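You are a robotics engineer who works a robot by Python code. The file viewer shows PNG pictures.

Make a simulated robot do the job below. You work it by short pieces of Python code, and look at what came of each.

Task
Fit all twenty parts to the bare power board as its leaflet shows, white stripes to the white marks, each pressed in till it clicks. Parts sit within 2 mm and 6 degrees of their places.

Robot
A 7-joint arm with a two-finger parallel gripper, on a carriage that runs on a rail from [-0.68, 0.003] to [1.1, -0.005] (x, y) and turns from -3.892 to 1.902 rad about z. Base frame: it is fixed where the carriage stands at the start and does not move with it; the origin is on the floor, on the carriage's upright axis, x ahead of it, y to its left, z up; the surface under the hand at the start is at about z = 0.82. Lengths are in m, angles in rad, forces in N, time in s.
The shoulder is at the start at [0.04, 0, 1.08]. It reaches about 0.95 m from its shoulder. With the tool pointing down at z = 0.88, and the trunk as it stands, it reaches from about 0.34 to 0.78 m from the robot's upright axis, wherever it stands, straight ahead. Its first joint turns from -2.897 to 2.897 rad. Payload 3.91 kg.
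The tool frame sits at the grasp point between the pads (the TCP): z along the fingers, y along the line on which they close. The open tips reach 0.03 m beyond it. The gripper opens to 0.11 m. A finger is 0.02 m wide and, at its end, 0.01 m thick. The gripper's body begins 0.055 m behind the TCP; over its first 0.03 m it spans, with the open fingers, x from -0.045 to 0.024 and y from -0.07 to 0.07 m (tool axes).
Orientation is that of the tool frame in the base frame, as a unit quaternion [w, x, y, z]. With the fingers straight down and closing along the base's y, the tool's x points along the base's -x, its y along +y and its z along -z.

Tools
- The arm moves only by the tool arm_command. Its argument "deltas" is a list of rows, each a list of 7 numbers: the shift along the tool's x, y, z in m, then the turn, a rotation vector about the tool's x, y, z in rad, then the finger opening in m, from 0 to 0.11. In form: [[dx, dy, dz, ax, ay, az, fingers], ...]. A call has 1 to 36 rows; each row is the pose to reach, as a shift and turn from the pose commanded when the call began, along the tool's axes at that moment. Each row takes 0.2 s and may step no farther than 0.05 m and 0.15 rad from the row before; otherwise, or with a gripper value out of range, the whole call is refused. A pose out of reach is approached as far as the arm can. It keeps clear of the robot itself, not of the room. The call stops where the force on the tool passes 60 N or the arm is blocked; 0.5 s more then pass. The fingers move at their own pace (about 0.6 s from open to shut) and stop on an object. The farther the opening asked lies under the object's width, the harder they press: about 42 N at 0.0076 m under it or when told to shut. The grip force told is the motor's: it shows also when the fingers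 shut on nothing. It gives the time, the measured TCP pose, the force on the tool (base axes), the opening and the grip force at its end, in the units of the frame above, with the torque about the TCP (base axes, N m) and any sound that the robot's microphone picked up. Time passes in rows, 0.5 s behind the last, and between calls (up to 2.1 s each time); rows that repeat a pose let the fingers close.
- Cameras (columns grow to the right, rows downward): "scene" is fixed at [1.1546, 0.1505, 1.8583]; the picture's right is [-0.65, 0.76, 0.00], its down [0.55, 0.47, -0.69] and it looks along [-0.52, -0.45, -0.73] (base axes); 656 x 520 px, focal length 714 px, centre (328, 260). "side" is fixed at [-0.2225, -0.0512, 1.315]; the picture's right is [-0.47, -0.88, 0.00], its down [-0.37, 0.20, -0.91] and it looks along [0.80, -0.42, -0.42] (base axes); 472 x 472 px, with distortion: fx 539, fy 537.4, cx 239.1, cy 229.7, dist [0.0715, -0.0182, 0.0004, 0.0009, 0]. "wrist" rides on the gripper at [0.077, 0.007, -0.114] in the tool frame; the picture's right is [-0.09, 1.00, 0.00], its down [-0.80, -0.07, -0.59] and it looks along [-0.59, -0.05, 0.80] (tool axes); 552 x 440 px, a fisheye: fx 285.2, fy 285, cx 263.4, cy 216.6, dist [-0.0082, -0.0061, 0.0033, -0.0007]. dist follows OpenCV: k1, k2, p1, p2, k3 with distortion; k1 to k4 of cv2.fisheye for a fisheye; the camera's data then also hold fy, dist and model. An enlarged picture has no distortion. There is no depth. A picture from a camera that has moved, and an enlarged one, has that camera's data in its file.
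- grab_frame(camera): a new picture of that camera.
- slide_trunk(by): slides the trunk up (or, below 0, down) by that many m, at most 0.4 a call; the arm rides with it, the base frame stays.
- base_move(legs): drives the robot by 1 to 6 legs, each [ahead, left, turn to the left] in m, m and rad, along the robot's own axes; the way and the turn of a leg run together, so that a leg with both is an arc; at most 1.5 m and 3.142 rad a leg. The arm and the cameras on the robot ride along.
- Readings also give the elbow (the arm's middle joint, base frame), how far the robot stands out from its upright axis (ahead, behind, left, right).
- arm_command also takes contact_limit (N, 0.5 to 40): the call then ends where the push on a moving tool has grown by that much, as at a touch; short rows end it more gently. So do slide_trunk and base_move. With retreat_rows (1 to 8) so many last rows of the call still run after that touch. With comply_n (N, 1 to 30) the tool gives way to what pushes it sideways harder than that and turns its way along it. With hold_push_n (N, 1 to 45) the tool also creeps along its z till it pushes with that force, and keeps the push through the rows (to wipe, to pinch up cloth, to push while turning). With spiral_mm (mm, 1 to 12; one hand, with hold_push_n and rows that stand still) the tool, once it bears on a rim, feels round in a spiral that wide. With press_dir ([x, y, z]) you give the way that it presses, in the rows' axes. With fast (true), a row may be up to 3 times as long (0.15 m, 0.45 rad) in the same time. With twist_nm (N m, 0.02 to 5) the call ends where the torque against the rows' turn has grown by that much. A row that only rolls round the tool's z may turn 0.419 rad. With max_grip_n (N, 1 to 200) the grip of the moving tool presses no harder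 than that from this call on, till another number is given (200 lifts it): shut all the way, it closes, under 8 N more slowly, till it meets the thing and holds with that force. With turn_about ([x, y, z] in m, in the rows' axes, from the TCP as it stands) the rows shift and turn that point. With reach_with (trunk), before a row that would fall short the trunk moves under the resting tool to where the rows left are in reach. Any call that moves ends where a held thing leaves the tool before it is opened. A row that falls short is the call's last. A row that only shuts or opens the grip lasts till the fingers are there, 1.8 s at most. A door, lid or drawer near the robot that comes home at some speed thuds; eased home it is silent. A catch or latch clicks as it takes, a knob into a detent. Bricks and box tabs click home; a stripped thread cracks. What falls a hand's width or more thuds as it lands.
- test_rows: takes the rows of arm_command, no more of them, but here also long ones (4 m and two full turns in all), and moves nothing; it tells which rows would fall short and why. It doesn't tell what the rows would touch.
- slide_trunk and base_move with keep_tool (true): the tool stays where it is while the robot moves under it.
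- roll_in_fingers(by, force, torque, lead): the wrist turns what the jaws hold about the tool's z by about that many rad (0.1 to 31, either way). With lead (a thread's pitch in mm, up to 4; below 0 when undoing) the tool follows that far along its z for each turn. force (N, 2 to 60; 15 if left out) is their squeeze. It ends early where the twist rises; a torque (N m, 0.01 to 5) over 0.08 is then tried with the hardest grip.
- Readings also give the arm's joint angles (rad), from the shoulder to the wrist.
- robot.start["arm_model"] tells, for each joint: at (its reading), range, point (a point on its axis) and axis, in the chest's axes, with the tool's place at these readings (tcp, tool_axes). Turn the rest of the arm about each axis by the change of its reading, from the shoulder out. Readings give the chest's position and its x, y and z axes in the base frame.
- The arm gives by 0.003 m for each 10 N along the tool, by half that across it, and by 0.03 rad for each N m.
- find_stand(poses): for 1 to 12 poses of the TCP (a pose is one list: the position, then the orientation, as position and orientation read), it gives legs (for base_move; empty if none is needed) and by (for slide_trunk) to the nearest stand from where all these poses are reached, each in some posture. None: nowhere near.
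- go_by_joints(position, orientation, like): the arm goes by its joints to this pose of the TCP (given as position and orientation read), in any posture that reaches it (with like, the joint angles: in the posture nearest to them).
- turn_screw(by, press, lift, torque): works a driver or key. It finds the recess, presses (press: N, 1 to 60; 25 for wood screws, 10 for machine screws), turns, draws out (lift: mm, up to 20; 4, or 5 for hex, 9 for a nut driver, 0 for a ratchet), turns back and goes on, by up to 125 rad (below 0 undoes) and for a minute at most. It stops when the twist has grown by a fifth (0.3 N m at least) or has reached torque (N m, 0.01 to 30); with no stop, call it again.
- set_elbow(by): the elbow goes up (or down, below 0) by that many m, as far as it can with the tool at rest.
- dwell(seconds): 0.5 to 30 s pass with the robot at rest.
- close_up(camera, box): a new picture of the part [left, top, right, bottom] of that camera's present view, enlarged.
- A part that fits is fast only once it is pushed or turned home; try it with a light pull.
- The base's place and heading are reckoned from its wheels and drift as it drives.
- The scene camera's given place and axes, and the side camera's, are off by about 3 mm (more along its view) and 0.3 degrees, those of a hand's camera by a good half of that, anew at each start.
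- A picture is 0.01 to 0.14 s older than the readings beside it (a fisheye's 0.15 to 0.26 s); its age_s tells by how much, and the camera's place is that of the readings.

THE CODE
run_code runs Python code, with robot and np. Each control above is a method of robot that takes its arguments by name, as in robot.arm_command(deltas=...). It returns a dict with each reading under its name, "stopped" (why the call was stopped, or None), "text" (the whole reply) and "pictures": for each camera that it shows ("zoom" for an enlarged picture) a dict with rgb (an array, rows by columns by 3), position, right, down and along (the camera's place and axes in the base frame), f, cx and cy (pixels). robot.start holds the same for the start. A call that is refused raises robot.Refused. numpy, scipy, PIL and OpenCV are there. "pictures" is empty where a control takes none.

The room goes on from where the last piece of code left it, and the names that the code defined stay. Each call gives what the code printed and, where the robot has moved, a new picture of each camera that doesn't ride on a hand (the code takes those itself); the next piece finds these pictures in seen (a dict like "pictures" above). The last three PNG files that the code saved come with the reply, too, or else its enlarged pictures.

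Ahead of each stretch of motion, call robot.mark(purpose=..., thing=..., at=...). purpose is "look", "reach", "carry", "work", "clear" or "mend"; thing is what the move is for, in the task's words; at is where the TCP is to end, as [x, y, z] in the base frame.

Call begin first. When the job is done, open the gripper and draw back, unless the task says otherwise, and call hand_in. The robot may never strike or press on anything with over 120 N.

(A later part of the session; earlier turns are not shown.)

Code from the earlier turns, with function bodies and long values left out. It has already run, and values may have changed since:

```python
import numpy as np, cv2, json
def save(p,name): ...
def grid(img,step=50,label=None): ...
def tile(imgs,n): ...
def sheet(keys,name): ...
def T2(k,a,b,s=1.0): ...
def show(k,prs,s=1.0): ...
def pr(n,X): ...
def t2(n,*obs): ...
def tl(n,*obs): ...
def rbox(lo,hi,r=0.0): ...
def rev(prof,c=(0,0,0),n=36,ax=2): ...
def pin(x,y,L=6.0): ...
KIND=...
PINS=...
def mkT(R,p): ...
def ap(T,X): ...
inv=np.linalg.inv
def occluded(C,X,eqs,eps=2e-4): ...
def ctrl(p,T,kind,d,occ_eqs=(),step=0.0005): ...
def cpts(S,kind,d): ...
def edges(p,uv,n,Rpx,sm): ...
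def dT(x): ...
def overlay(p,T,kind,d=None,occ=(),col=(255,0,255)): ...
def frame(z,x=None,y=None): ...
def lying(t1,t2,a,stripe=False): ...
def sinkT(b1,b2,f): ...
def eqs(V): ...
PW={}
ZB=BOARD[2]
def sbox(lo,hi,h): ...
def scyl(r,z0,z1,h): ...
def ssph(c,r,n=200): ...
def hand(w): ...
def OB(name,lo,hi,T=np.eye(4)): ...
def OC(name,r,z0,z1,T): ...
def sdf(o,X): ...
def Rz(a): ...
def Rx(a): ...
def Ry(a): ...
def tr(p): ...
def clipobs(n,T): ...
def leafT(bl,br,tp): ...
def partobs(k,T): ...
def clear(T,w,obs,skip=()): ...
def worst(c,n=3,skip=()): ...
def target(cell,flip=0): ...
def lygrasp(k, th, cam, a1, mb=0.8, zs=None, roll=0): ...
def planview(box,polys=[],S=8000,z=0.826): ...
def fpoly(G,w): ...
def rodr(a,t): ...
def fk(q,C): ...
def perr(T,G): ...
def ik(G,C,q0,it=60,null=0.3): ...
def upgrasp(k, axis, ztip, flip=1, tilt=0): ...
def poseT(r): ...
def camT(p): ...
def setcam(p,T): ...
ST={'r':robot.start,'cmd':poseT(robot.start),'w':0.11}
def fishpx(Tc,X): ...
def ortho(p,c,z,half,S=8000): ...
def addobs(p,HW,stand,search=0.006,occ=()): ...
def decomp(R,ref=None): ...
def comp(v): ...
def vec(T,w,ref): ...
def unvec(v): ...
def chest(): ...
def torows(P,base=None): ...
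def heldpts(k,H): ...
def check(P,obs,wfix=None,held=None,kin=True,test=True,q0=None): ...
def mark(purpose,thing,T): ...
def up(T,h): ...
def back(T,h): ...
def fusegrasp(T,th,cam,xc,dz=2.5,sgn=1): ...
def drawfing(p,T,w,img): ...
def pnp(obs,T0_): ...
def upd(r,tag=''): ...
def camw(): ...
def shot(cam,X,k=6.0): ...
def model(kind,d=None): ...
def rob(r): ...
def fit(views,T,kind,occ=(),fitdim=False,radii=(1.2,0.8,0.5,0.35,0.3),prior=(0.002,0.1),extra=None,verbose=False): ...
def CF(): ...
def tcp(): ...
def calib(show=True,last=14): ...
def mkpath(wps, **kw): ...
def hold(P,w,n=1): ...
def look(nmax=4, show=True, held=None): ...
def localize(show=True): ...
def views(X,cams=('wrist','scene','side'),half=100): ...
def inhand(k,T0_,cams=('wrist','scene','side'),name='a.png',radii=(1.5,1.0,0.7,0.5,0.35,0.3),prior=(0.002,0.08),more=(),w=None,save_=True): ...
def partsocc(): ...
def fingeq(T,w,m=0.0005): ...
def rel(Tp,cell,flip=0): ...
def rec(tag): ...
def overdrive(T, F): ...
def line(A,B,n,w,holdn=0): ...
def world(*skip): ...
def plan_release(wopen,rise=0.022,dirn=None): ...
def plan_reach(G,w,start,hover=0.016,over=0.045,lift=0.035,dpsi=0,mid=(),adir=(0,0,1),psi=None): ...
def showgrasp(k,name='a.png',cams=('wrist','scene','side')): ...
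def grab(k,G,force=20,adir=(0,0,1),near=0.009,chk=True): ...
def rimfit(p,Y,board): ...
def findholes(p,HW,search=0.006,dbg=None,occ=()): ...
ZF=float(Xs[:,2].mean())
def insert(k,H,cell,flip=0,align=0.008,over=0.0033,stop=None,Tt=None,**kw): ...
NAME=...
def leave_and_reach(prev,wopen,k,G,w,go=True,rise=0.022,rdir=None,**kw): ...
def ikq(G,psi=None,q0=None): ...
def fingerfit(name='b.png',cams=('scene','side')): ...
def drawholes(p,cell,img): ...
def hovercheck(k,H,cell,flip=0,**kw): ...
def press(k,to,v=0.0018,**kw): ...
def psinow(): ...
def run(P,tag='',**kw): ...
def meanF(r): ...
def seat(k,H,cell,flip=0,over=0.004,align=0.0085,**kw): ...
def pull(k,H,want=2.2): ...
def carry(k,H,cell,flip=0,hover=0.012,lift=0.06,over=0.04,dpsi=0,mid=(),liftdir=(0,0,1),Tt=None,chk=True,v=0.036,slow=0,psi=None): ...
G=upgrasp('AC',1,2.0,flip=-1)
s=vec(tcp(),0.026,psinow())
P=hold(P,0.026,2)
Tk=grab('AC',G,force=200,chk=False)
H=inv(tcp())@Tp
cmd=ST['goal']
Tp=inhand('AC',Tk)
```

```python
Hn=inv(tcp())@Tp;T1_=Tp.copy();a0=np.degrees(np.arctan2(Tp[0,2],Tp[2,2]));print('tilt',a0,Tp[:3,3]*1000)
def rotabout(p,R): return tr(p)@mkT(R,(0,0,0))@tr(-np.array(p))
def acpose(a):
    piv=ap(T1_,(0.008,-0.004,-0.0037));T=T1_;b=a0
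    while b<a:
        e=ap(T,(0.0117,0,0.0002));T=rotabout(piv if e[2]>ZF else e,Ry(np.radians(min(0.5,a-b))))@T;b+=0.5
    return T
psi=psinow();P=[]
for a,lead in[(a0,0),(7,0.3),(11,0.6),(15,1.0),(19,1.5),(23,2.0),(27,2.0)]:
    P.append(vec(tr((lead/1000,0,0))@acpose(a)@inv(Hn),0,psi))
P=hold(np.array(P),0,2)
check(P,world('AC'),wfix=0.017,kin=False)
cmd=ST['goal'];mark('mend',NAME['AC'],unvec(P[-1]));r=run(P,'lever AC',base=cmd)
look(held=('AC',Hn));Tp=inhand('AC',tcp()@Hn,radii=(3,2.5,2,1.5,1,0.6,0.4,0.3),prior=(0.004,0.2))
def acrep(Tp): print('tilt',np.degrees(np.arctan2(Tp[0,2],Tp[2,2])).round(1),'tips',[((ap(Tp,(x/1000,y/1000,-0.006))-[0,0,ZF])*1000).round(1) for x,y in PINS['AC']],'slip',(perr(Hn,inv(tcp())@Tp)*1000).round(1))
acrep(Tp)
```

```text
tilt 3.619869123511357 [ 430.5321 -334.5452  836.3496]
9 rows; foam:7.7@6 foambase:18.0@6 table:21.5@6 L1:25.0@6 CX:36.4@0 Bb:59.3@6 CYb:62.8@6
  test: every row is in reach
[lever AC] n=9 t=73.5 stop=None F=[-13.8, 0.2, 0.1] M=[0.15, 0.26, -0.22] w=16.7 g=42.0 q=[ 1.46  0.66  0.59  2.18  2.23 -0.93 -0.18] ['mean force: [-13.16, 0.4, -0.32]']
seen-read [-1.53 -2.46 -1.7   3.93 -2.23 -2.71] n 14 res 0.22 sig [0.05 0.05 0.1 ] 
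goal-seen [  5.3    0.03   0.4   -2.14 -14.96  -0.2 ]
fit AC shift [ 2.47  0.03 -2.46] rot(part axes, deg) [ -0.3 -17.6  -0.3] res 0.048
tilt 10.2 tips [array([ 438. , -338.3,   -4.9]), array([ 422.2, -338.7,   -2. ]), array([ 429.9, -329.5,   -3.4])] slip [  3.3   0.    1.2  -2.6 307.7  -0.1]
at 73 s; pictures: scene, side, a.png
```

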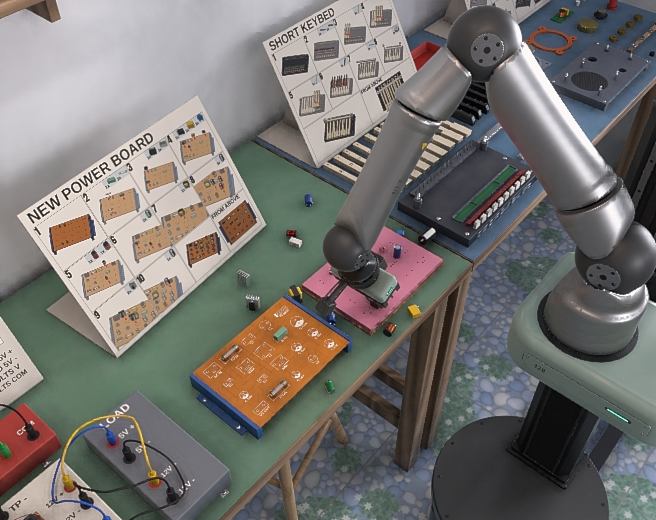

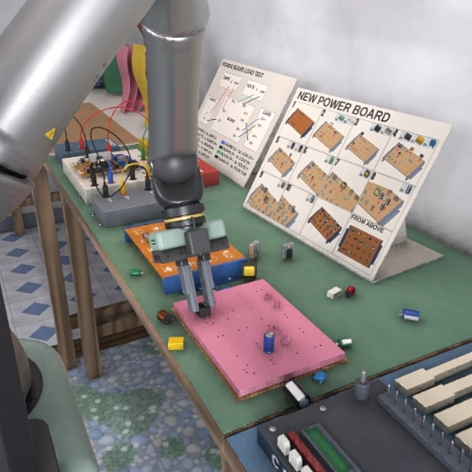

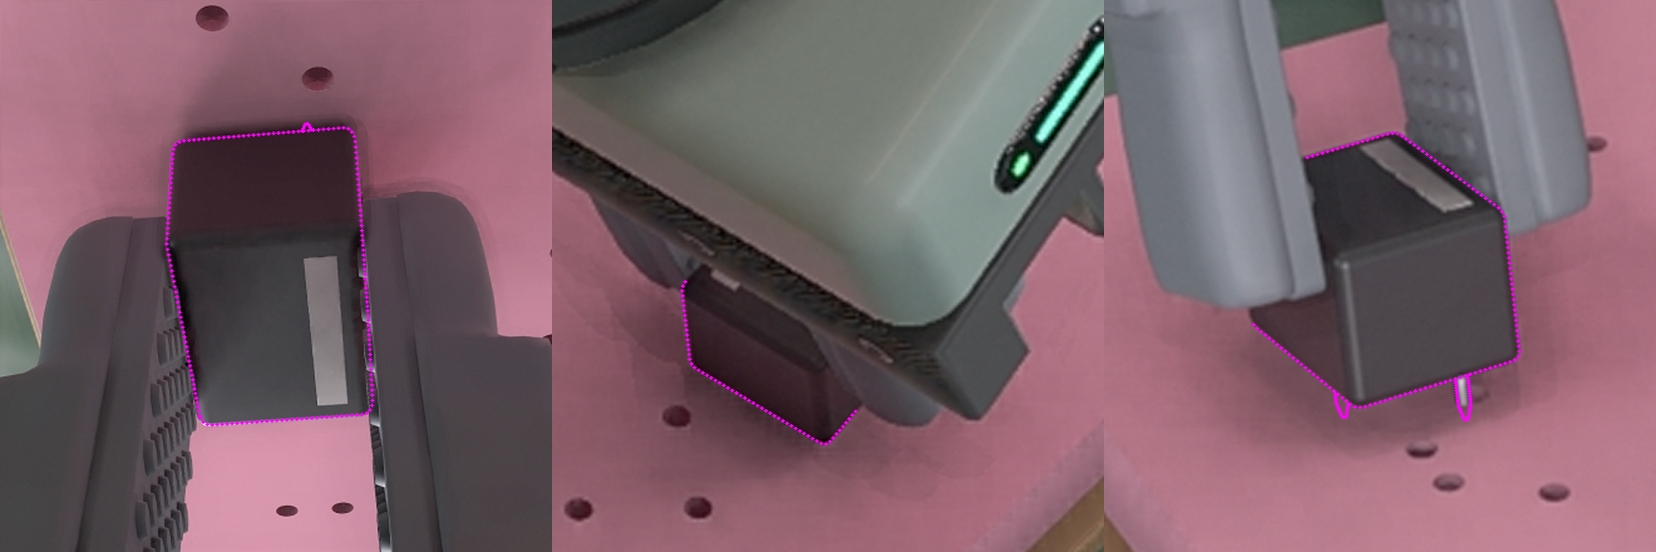

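```python
PW['AC']=Tp.copy();Tk=Tp.copy()
def endgrasp(T,ztip): return T@mkT(frame((0,0,-1),x=(0,1,0)),(0,0,ztip/1000+0.03))
G=endgrasp(Tk,6.0);print(decomp(G[:3,:3]),worst(clear(G,0.033,world('AC')),4))
cmd=ST['goal'];T=tcp();psi=psinow();Tun=tr((0.0008,0,0))@T
s=vec(Tun,0.0,psi);s2=vec(Tun,0.033,psi)
P=np.vstack([s,s2,mkpath([dict(T=up(Tun,0.022),w=0.033,r=0.01),dict(T=back(G,0.020),psi=-1.57,r=0.005),dict(T=back(G,0.013),v=0.006)],start=s2,vend=0.0012)]);P=hold(P,0.033,2)
check(P[1:],world())
mark('mend',NAME['AC'],G);r=run(P,'regrip AC',base=cmd);look(nmax=6)
vs=views(ap(Tk,(0,0,0.006)));Tp,d,e=fit(vs,Tk,'AC',fingeq(tcp(),0.033));PW['AC']=Tp;Hn=inv(G)@Tp;acrep(Tp);showgrasp('AC')
```

```text
[-0.0053  0.1785 -1.5472] ['foam:3.5', 'foambase:13.8', 'table:17.3', 'L1:31.4']
20 rows; AC:5.5@17 foam:7.2@0 foambase:17.5@0 L1:19.5@0 table:21.0@0 CX:36.2@0 Bb:57.6@17
  ik err 0.0 margin 0.29 joint/row (np.int64(4), 19) [ 1.74  0.61  0.78  2.28  2.21 -0.74 -1.84]
  test: every row is in reach
[regrip AC] n=21 t=77.9 stop=None F=[0.5, -0.2, -0.4] M=[-0.01, -0.03, 0.0] w=32.9 g=0.1 q=[ 1.89  0.72  0.96  2.27  2.09 -0.86 -1.74] ['mean force: [-0.01, 0.17, 0.04]']
seen-read [-0.06 -0.77 -0.65  0.38 -1.6   0.51] n 31 res 0.08 sig [0.05 0.06 0.04] 
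goal-seen [ 0.49  0.26  1.29 -7.9   3.78 -4.81]
tilt 9.7 tips [array([ 438. , -338.1,   -4.9]), array([ 422.2, -338.4,   -2.2]), array([ 430. , -329.3,   -3.4])] slip [-0.1  0.1 11.6  4.  -6.8  6.1]
at 78 s; pictures: scene, side, a.png
```

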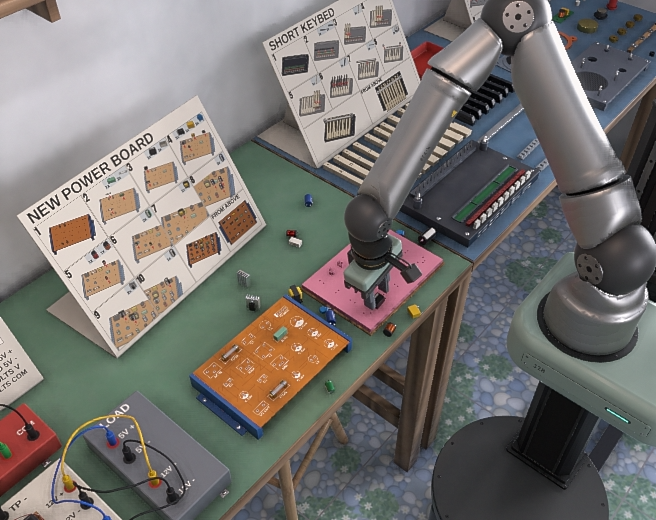

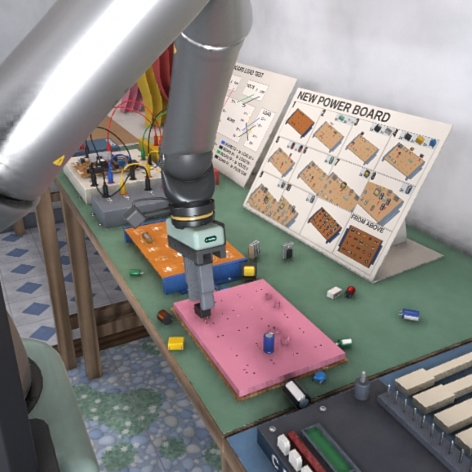

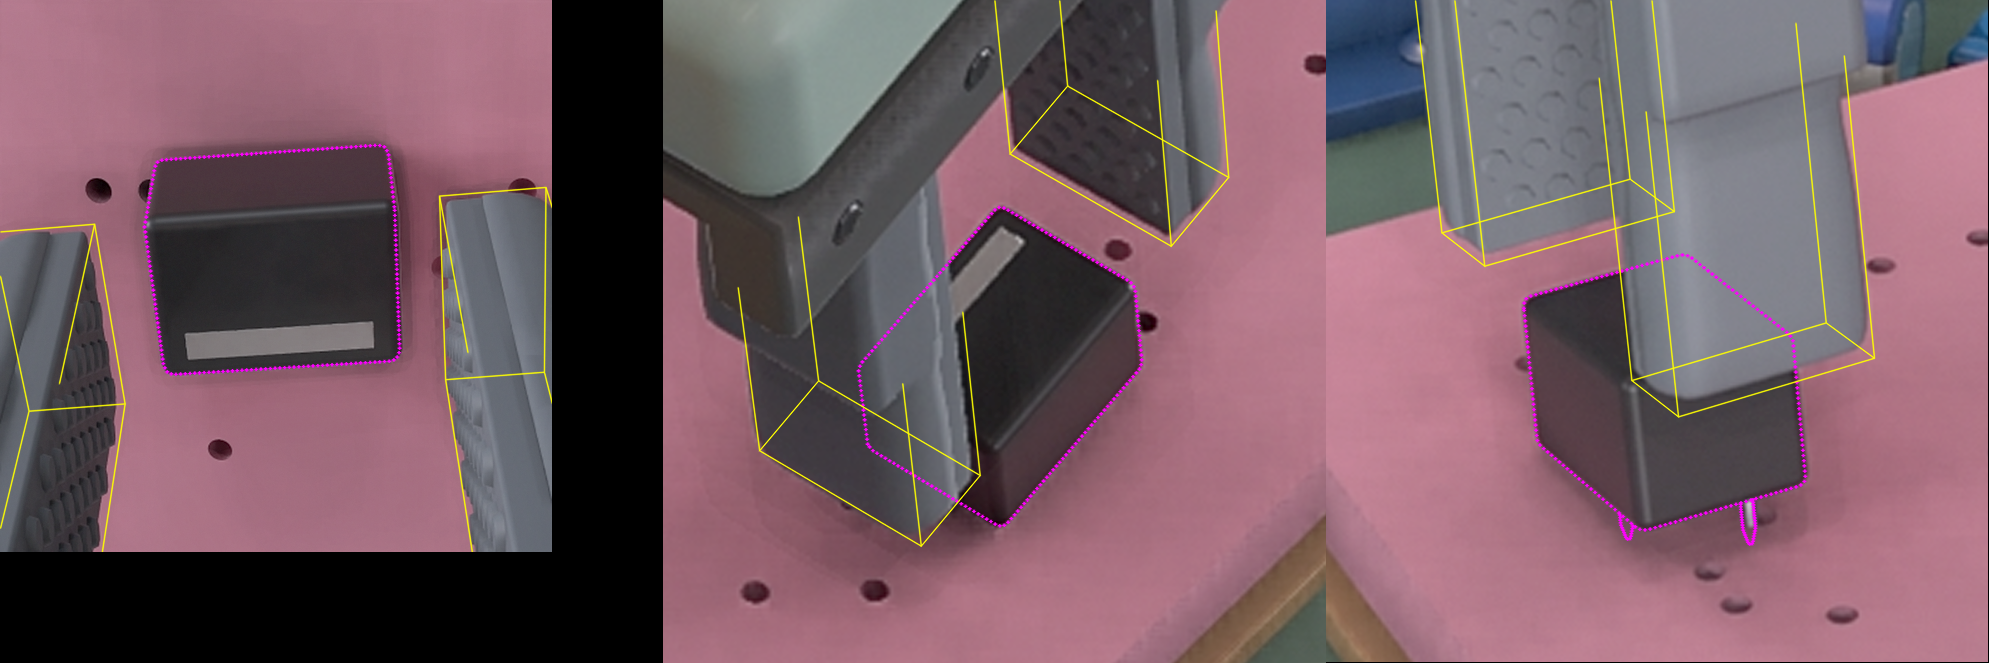

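```python
G=endgrasp(PW['AC'],5.0);Tk=grab('AC',G,force=200,chk=False,near=0.008)
Tp=inhand('AC',Tk,save_=False);Hn=inv(tcp())@Tp;acrep(Tp)
ful=ap(Tp,(0.0117,0,0.0002));C0_=ST['goal'].copy();psi=psinow()
def lev(a,lead): return vec(tr((lead/1000,0,0))@rotabout(ful,Ry(np.radians(a)))@C0_,0,psi)
P=hold(np.array([lev(2,0.6),lev(4,1.2),lev(6,1.8),lev(8,2.4),lev(9,3)]),0,3)
r=run(P,'lever AC',base=C0_)
look(held=('AC',Hn));Tp=inhand('AC',Tp,radii=(3,2.5,2,1.5,1,0.6,0.4,0.3),prior=(0.004,0.2));acrep(Tp)
```

```text
[grip AC] n=5 t=79.4 stop=None F=[-2.0, 0.5, -0.1] M=[-0.58, 0.15, -0.07] w=23.7 g=42.4 q=[ 1.87  0.74  0.93  2.28  2.05 -0.84 -1.7 ] ['mean force: [-0.79, -0.19, 0.68]']
seen-read [-0.61 -1.08 -2.6   0.77 -1.83 -0.07] n 29 res 0.13 sig [0.04 0.05 0.04] 
goal-seen [-0.36 -1.31 -1.03  6.8  -0.66  1.07]
fit AC shift [ 0.1  -0.01 -0.16] rot(part axes, deg) [-0.2 -1.   0.5] res 0.057
tilt 8.6 tips [array([ 438.2, -338.1,   -4.9]), array([ 422.4, -338.5,   -2.5]), array([ 430.1, -329.3,   -3.6])] slip [0. 0. 0. 0. 0. 0.]
[lever AC] n=8 t=81.1 stop=None F=[-8.3, 0.8, 0.7] M=[-0.96, 0.01, 0.18] w=24.1 g=41.7 q=[ 1.74  0.77  0.89  2.21  2.07 -1.01 -1.64] ['mean force: [-8.69, 3.86, 0.27]']
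seen-read [ 0.1  -1.28 -1.7   0.86 -4.54  0.6 ] n 21 res 0.09 sig [0.04 0.06 0.04] 
goal-seen [ 2.91 -0.91 -0.46  2.52 -4.89 10.48]
fit AC shift [0.35 0.07 1.44] rot(part axes, deg) [-0.4  7.2 -1.2] res 0.06
tilt 15.9 tips [array([ 437.5, -338.2,   -4.2]), array([ 422.2, -338.3,    0.1]), array([ 429.8, -329.3,   -2. ])] slip [  0.2   0.5  -0.3 -35.1 -15.1  11.9]
at 81 s; pictures: scene, side, a.png
```

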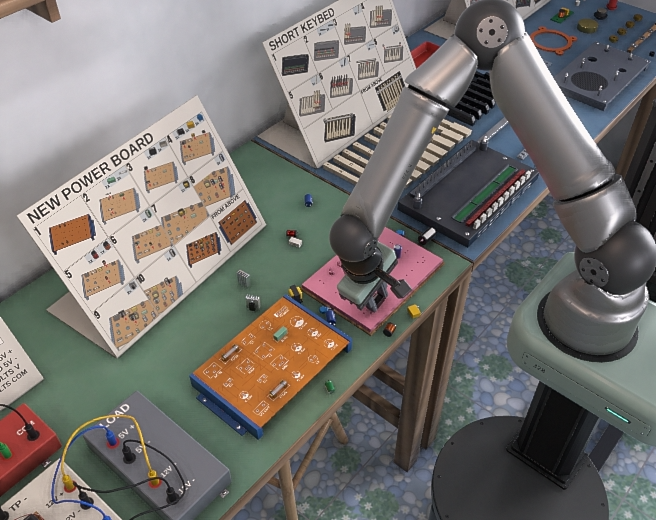

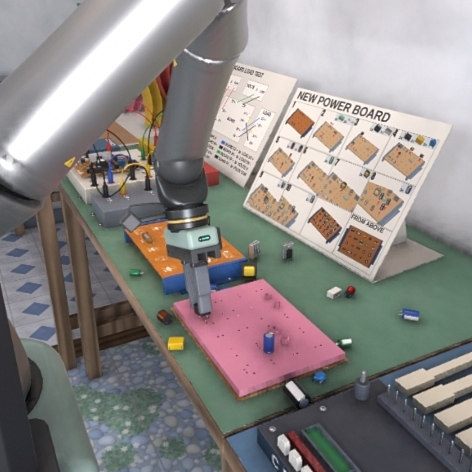

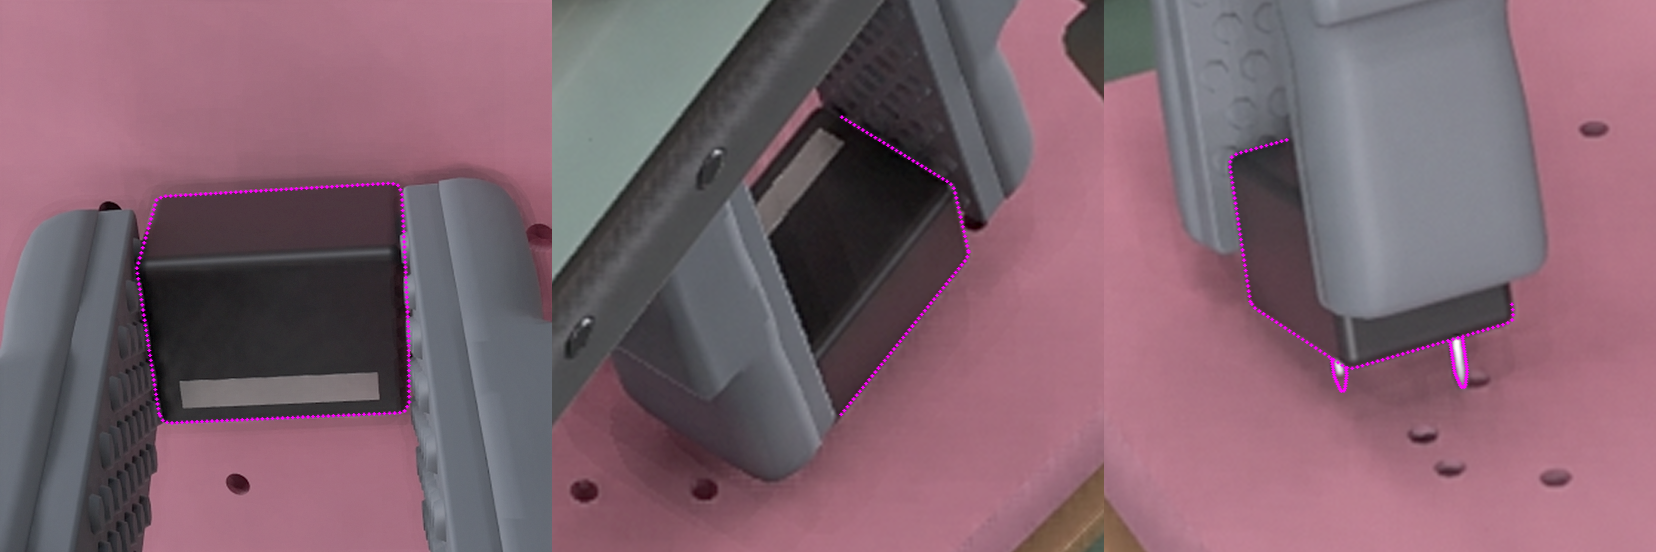

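```python
cmd=ST['goal']
P=hold(np.array([lev(a,3) for a in(11,13,15,17,19,21)]),0,3)
r=run(P,'lever AC',base=cmd)
look(held=('AC',Hn));Tp=inhand('AC',tcp()@Hn,radii=(3,2.5,2,1.5,1,0.6,0.4,0.3),prior=(0.004,0.2));acrep(Tp);print(worst(clear(tcp(),0.024,world()),3))
```

```text
[lever AC] n=9 t=83.0 stop=None F=[-6.4, 3.0, 0.0] M=[-0.06, 0.13, -0.08] w=24.1 g=41.9 q=[ 1.57  0.83  0.82  2.12  2.09 -1.21 -1.6 ] ['mean force: [-6.48, 2.65, 0.05]']
seen-read [-0.4  -1.09 -0.09 -1.66 -1.13 -0.56] n 20 res 0.14 sig [0.05 0.06 0.05] 
goal-seen [ 2.63 -0.79 -0.64  5.36 -5.01  6.71]
fit AC shift [ 0.45  0.22 -0.12] rot(part axes, deg) [-0.6 -2.6 -0.7] res 0.052
tilt 27.2 tips [array([ 436.8, -338.4,   -2.9]), array([ 422.6, -338.4,    4.4]), array([ 429.7, -329.4,    0.8])] slip [  0.2   0.4  -0.1 -46.3  -9.5  12.4]
['foam:-0.5', 'foambase:9.8', 'table:13.3']
at 83 s; pictures: scene, side, a.png
```

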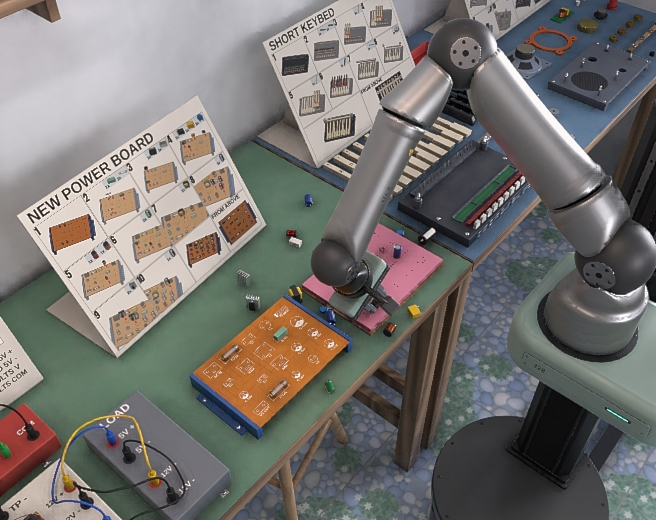

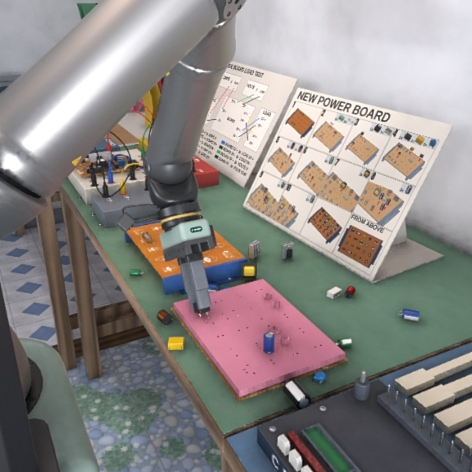

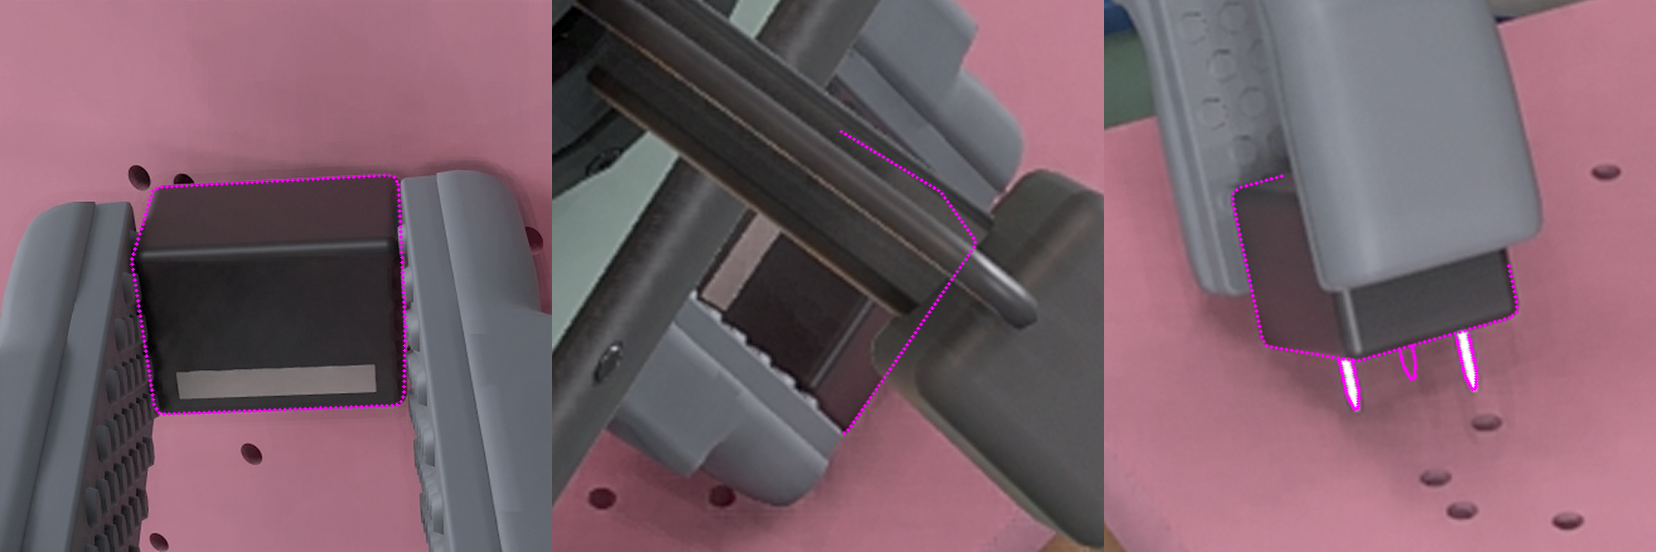

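```python
cmd=ST['goal'];end=tr((-0.001,0.0004,0.011))@cmd
r=run(line(cmd,end,6,0,2),'draw AC',base=cmd)
look(held=('AC',Hn));Tp=inhand('AC',tcp()@Hn,cams=('wrist','side'),radii=(3,2.5,2,1.5,1,0.6,0.4,0.3),prior=(0.004,0.2));acrep(Tp)
```

```text
[draw AC] n=8 t=84.7 stop=None F=[-1.8, -2.3, -27.4] M=[-0.07, -0.29, 0.06] w=24.1 g=42.4 q=[ 1.59  0.82  0.82  2.14  2.1  -1.19 -1.61] ['mean force: [-1.51, -2.8, -29.15]']
seen-read [-0.44 -2.01 -0.57 -1.66 -0.5   0.6 ] n 21 res 0.23 sig [0.04 0.06 0.04] 
goal-seen [ 1.88 -0.33  9.33  1.39  9.98 -2.45]
fit AC shift [ 0.32  0.23 -0.3 ] rot(part axes, deg) [-0.4 -1.3 -0.8] res 0.058
tilt 27.8 tips [array([ 436.8, -338.4,   -2.4]), array([ 422.7, -338.6,    5. ]), array([ 429.7, -329.5,    1.4])] slip [  0.2   0.4   0.1 -22.1  -7.1  14.5]
at 85 s; pictures: scene, side, a.png
```

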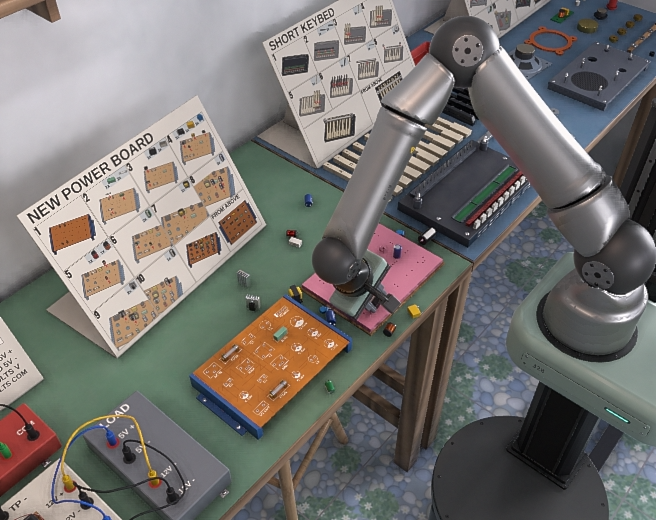

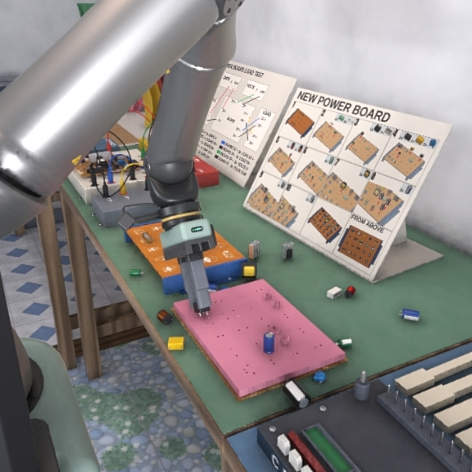

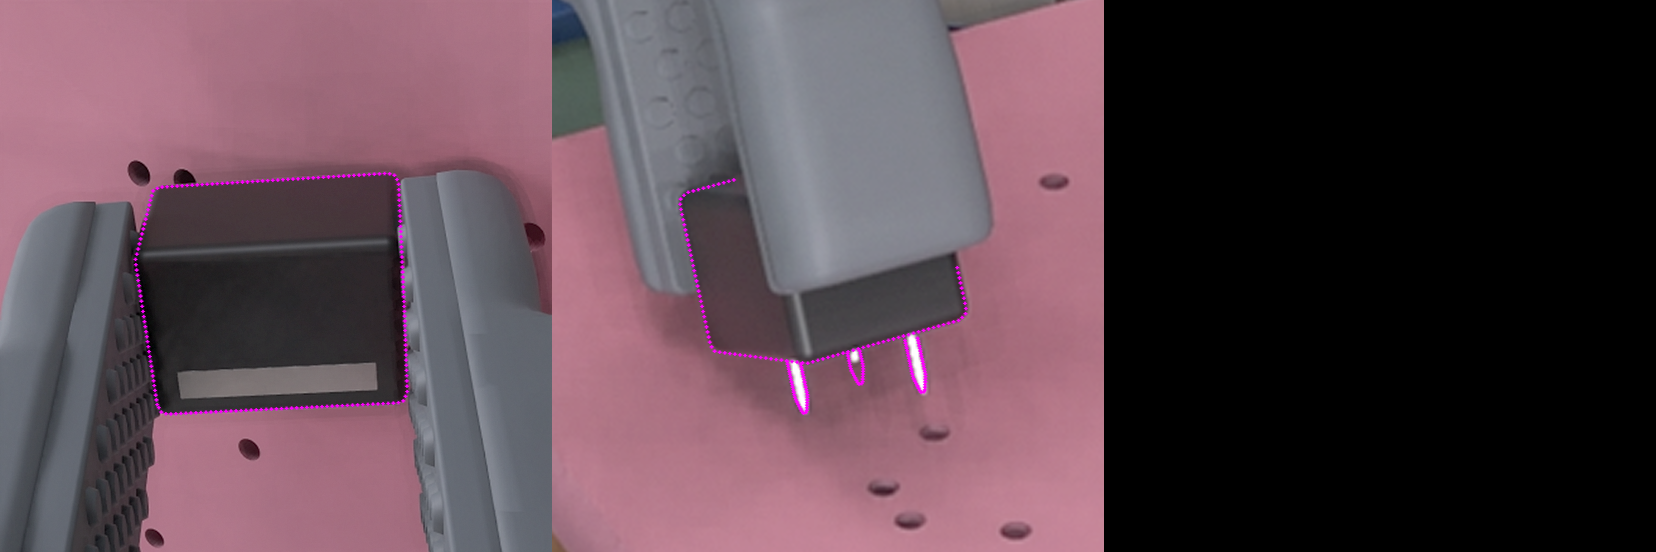

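```python
cmd=ST['goal'];tip=ap(Tp,(0.008,-0.004,-0.0054));end=tr((-0.0005,0,0.0035))@rotabout(tip+[0,0,0.009],Ry(np.radians(4)))@cmd
r=run(line(cmd,end,5,0,5),'draw AC',base=cmd)
look(held=('AC',Hn));Tp=inhand('AC',tcp()@Hn,cams=('wrist','side'),radii=(3,2.5,2,1.5,1,0.6,0.4,0.3),prior=(0.004,0.2));acrep(Tp)
```

```text
[draw AC] n=10 t=86.8 stop=None F=[-0.9, -0.4, 0.4] M=[-0.02, 0.0, -0.02] w=24.0 g=41.3 q=[ 1.53  0.82  0.81  2.09  2.13 -1.29 -1.61] ['mean force: [0.03, -0.07, 0.04]']
seen-read [ 0.16 -1.5  -1.19 -1.85 -0.58  2.85] n 20 res 0.22 sig [0.07 0.08 0.05] 
goal-seen [-0.76  0.59 -1.01  6.86 -2.52  0.57]
fit AC shift [ 0.18  0.25 -0.47] rot(part axes, deg) [-0.5 -1.8 -0.2] res 0.086
tilt 31.9 tips [array([ 438.5, -339.4,   11.4]), array([ 424.9, -339.7,   19.9]), array([ 431.6, -330.5,   15.7])] slip [  0.2   0.4   0.3 -31.5  -7.6   4.1]
at 87 s; pictures: scene, side, a.png
```

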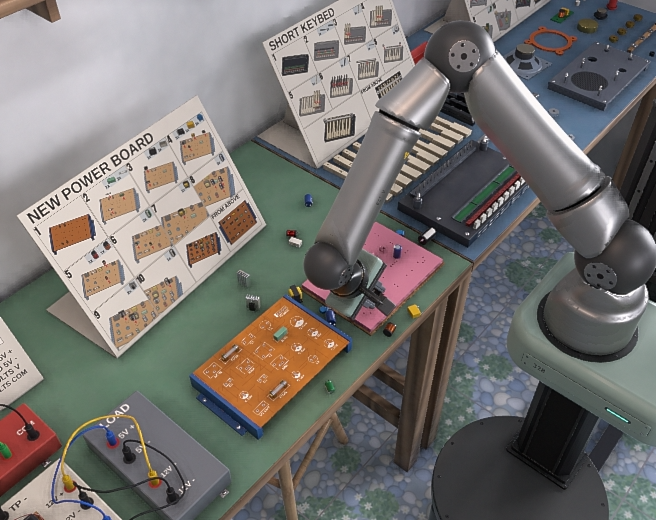

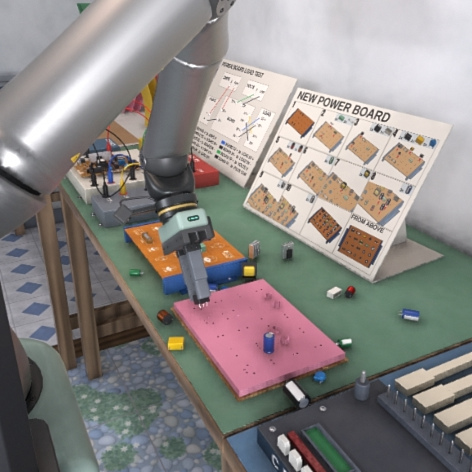

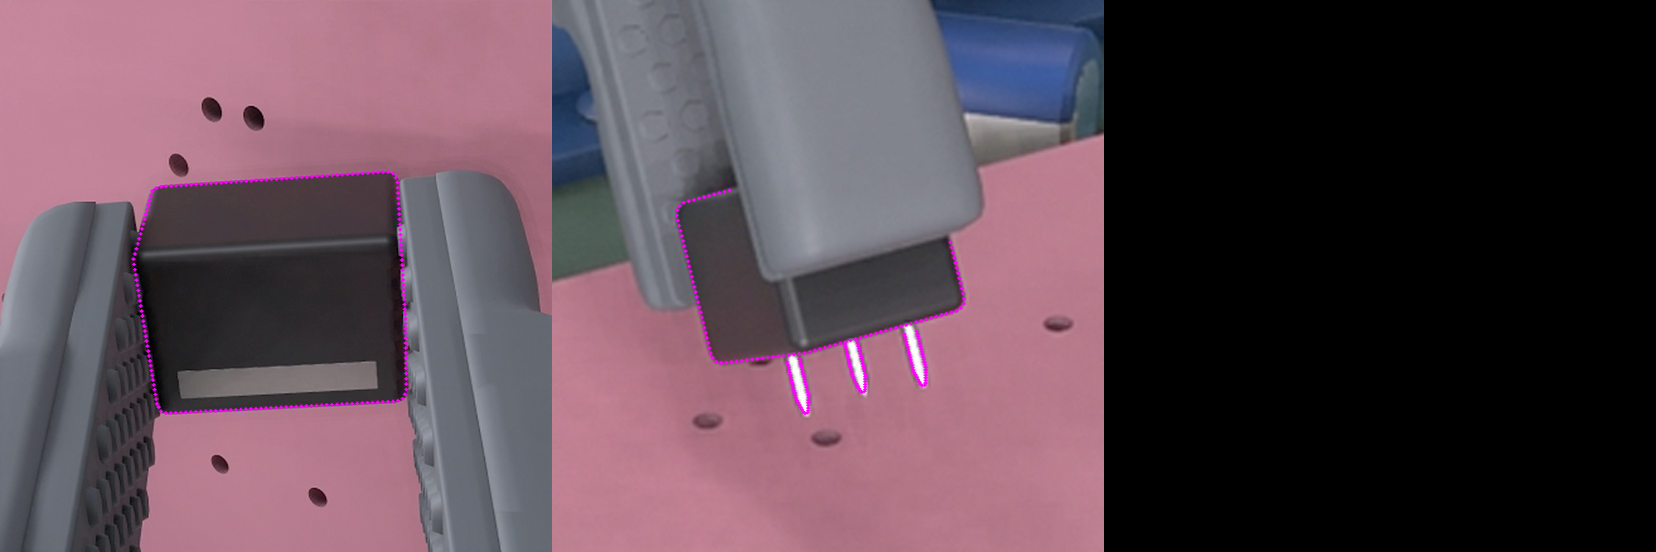

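```python
H=inv(tcp())@Tp
print(worst(clear(target('AC')@inv(H),0.024,world()),4),worst(clear(target('AC')@inv(H),0.0271,world()),4))
P,Gp=carry('AC',H,'AC',0,hover=0.012,lift=0.04,over=0.03)
mark('carry',NAME['AC'],Gp);r=run(P,'carry AC')
H=hovercheck('AC',H,'AC')
```

```text
['clip:1.0', 'Fa:3.7', 'rail:4.2', 'board:5.3'] ['clip:-0.4', 'Fa:2.1', 'rail:3.3', 'board:5.2']
16 rows; held-board:6.0@13 clip:9.8@13 Fa:10.0@13 held-clip:13.9@13 rail:15.4@13 held-Fa:16.2@13 board:17.3@13
  ik err 0.0 margin 0.47 joint/row (np.int64(4), 0) [ 1.23  1.11  0.88  1.25  2.27 -1.2  -1.86]
  test: every row is in reach
[carry AC] n=16 t=90.1 stop=None F=[0.3, 0.0, 0.0] M=[0.03, 0.02, 0.01] w=24.0 g=42.0 q=[ 1.25  1.13  0.94  1.26  2.22 -1.23 -1.84] ['mean force: [0.39, -0.54, -0.01]']
seen-read [ 1.19 -2.14 -1.    0.98 -1.65 -0.7 ] n 25 res 0.11 sig [0.08 0.05 0.16] 
goal-seen [-0.13 -1.13 -0.56 -3.19  2.01 -0.08]
fit AC shift [-0.03  0.58 -0.09] rot(part axes, deg) [-0.3  0.1 -0.6] res 0.054
part in place frame: mm [ 0.17  1.83 12.46] deg [-0.1  0.  -0.6]
pin tips off holes [array([0.12, 1.73, 6.47]), array([0.13, 1.9 , 6.48]), array([0.22, 1.82, 6.45])]
at 90 s; pictures: scene, side, a.png
```

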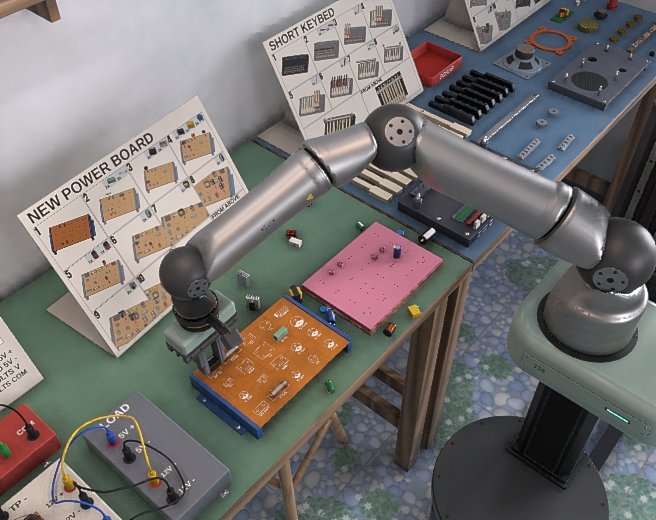

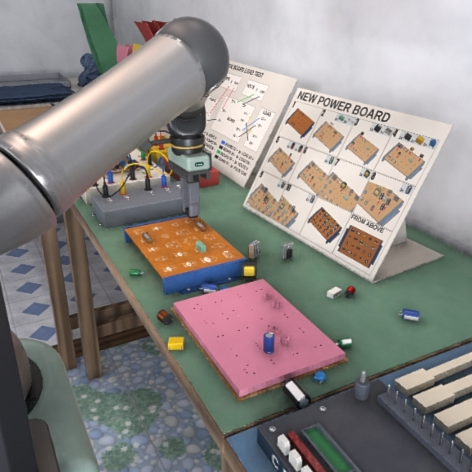

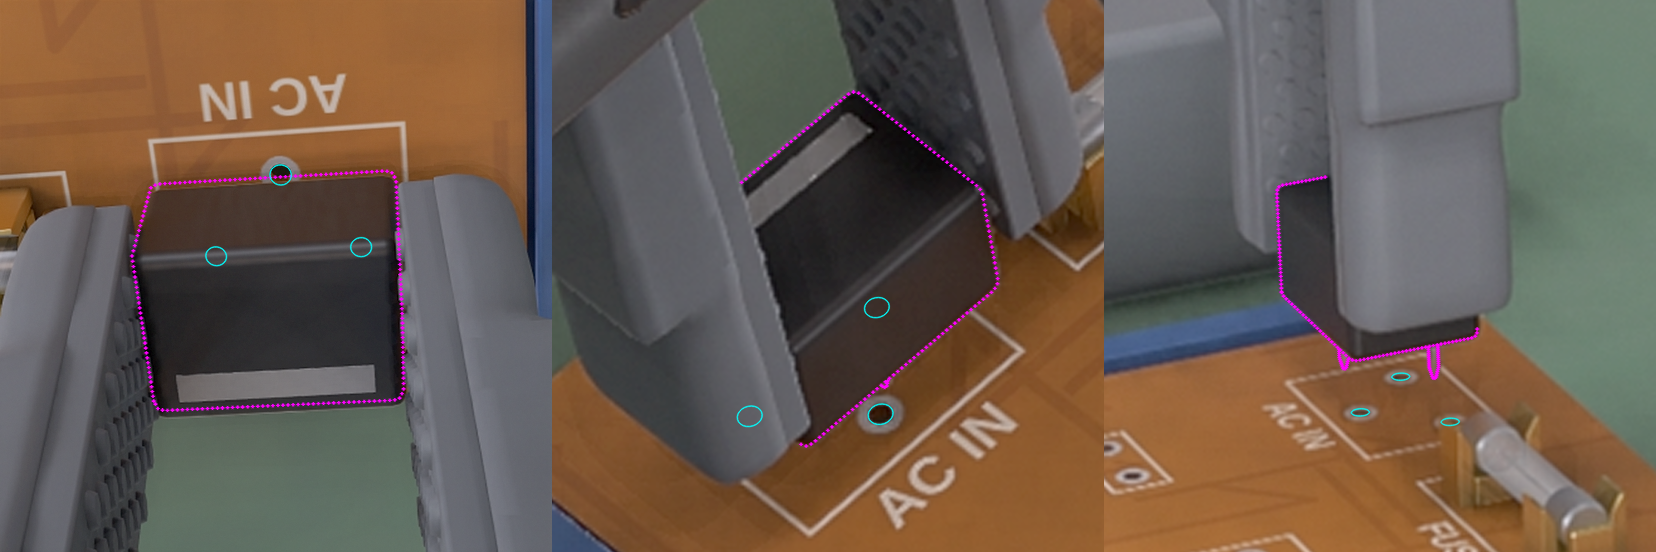

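```python
H=seat('AC',H,'AC',over=0.0048)
```

```text
[insert AC] n=11 t=92.4 stop=None F=[-0.2, 2.5, 12.6] M=[0.03, -0.08, 0.02] w=24.0 g=41.7 q=[ 1.25  1.16  0.93  1.26  2.21 -1.21 -1.85] ['mean force: [-0.2, 2.28, 13.41]', 'heard: snap']
[pull AC] n=5 t=93.5 stop=None F=[0.1, 1.3, -3.5] M=[0.0, -0.16, 0.04] w=24.0 g=42.3 q=[ 1.25  1.15  0.93  1.26  2.21 -1.21 -1.84] ['mean force: [0.9, 1.86, -0.57]']
seen-read [ 0.99 -1.35 -1.71  0.49 -2.87  0.67] n 24 res 0.14 sig [0.05 0.04 0.14] 
goal-seen [ 0.14 -0.62  1.93  1.75  4.4   0.84]
fit AC shift [0.08 0.52 0.29] rot(part axes, deg) [-2.6  0.5 -0. ] res 0.042
part in place frame: mm [0.1  1.08 0.34] deg [-2.7  0.2 -0.1]
pin tips off holes [array([ 0.08,  0.79, -5.49]), array([ 0.08,  0.81, -5.43]), array([ 0.09,  0.79, -5.89])]
SEATED
at 94 s; pictures: scene, side, a.png
```

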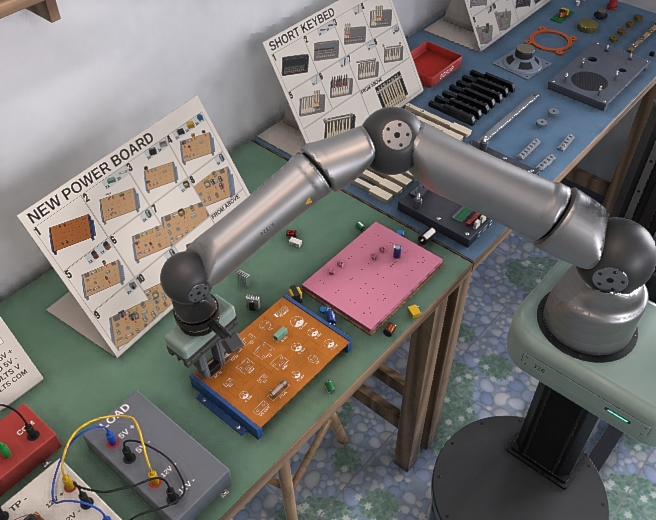

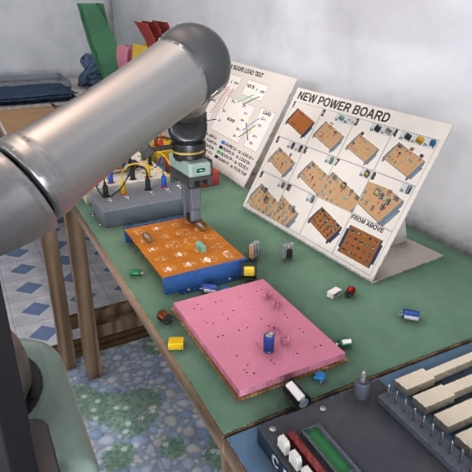

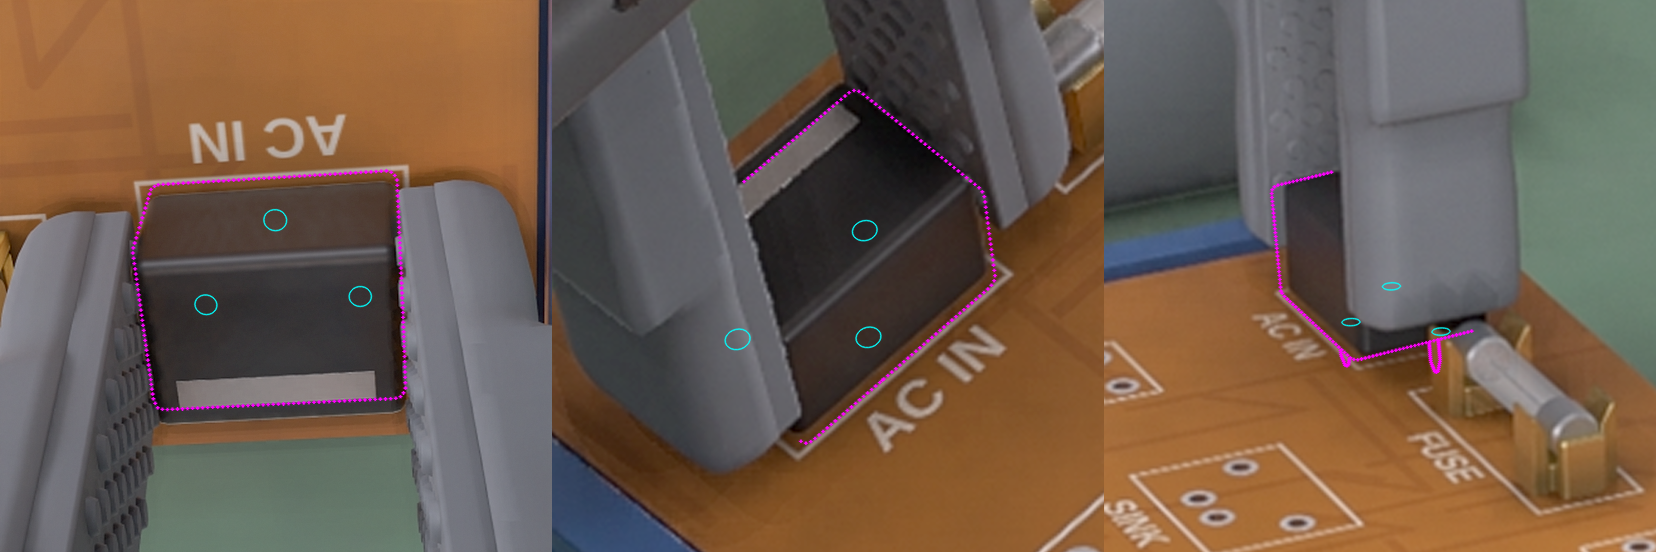

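```python
PW['AC']=target('AC')
k='DC';G0=lygrasp(k,0,-1,9.5,mb=2.0);print(decomp(G0[:3,:3]),worst(clear(G0,0.030,world(k)),4))
cdir=PW[k][:3,0]*np.sign(PW[k][1,0]);cdir[2]=0;print(cdir)
T0_=PW[k].copy()
for sh in(0.014,0.018,0.022):
    PW[k]=tr(cdir*sh)@T0_;G=lygrasp(k,35,-1,17.2,mb=0.3);Hh=inv(G)@PW[k];print(sh,worst(clear(G,0.030,world(k)),4))
for fl in(0,1):
    Gp=target('DC',fl)@inv(Hh);print(fl,-Gp[:3,2],decomp(Gp[:3,:3]),worst(clear(Gp,0.024,world(k)),4),worst(clear(Gp,0.027,world(k)),2),ikq(Gp)[0])
PW[k]=T0_
_=leave_and_reach('AC',0.0272,k,G0,0.030,psi=-2.9,hover=0.016,go=False)
```

```text
[ 0.      0.     -2.8703] ['table:2.0', 'L2:5.9', 'leaflet:55.8', 'foambase:58.7']
[-0.268   0.9634  0.    ]
0.014 ['L2:-2.6', 'table:0.3', 'Ba*:47.2', 'foambase:49.1']
0.018 ['L2:-1.1', 'table:0.3', 'foambase:45.3', 'foam:48.5']
0.022 ['table:0.3', 'L2:2.3', 'foambase:41.5', 'foam:44.7']
0 [0.0002 0.8203 0.572 ] [-0.9619  0.0003 -1.5711] ['board:0.8', 'clip:1.0', 'rail:2.7', 'Fb:3.7'] ['clip:-0.5', 'board:0.8'] e0.0 m0.61 j4 [-0.43  1.14 -0.95  1.96 -0.59  0.23  2.07]
1 [-0.0002 -0.8203  0.572 ] [ 0.9619 -0.0003  1.5705] ['board:0.8', 'clip:1.0', 'rail:2.7', 'Fb:3.7'] ['clip:-0.5', 'board:0.8'] e0.0 m0.31 j6 [ 1.07  1.3   0.48  0.9   0.18  1.7  -2.37]
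20 rows; clip:1.6@0 Fa:2.1@0 rail:5.2@0 board:7.3@0 DC:8.6@17 L2:10.0@17 table:18.0@17
  ik err 0.0 margin 0.49 joint/row (np.int64(5), 13) [ 1.89  1.    0.8   1.57  2.3  -0.95 -1.07]
  test: every row is in reach
at 94 s; pictures: scene, side
```

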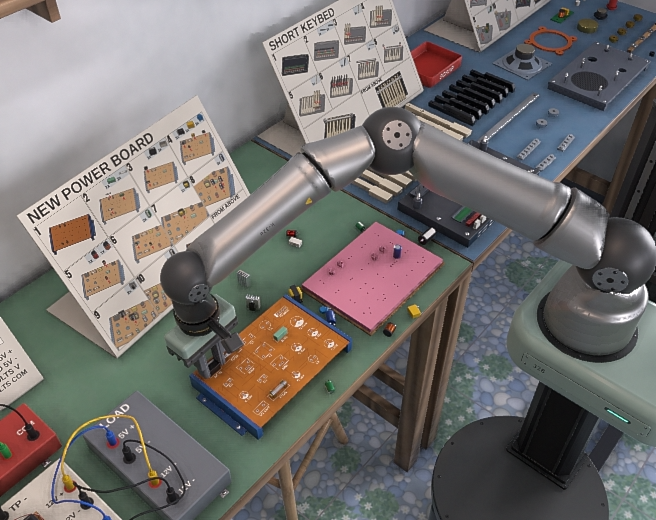

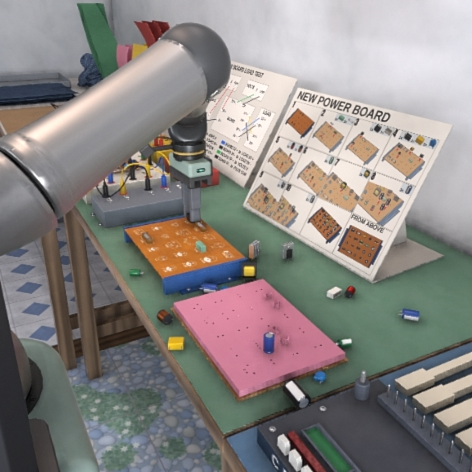

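```python
G0=lygrasp(k,0,-1,11,mb=2.0)
leave_and_reach('AC',0.0272,k,G0,0.030,psi=-2.9,hover=0.016)
def verify(k,cell,flip=0,cams=('scene','side'),name='b.png',T0_=None):
    T0_=target(cell,flip) if T0_ is None else T0_;kind=KIND[k];X=ap(T0_,(0,0,0 if kind=='F' else 0.007));vs=views(X,cams)
    oc=[eqs(ap(T,v)) for kk,T in PW.items() if T is not None and kk!=k for v in model(KIND[kk])[0][:model(KIND[kk])[2]]]+[eqs(rbox((0.53,-0.48,0.84),(0.78,-0.31,ZB-0.0002)))]+fingeq(tcp(),ST['r']['gripper_width'])
    Tp,d,e=fit(vs,T0_,kind,oc,radii=(0.7,0.5,0.35,0.3));rel(Tp,cell,flip);ims=[overlay(v,Tp,kind,None,oc) for v in vs]
    if name: save(tile(ims,3),name)
    return Tp,ims
_=verify('AC','AC')
```

```text
20 rows; clip:1.6@0 Fa:2.1@0 rail:5.2@0 board:7.3@0 DC:8.6@17 L2:8.9@17 table:18.0@17
  ik err 0.0 margin 0.49 joint/row (np.int64(5), 13) [ 1.89  1.    0.8   1.57  2.3  -0.95 -1.08]
  test: every row is in reach
[release] n=3 t=94.6 stop=None F=[-0.1, -0.7, -0.1] M=[0.0, 0.02, -0.02] w=26.9 g=0.1 q=[ 1.26  1.13  0.95  1.25  2.23 -1.25 -1.86] ['heard: pop']
[to DC] n=17 t=98.0 stop=None F=[0.6, 0.2, -0.2] M=[0.03, -0.01, 0.03] w=30.0 g=0.0 q=[ 1.84  0.96  0.72  1.57  2.38 -0.91 -1.13] ['mean force: [0.0, 0.17, -0.24]']
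seen-read [-0.27 -1.09 -1.16 -1.01  0.09 -0.51] n 22 res 0.11 sig [0.09 0.09 0.19] 
goal-seen [-0.05  0.21 -0.26  0.11 -2.57  2.  ]
part in place frame: mm [0.1  0.01 0.23] deg [-0.2 -0.9  0.7]
at 98 s; pictures: scene, side, a.png, b.png
```

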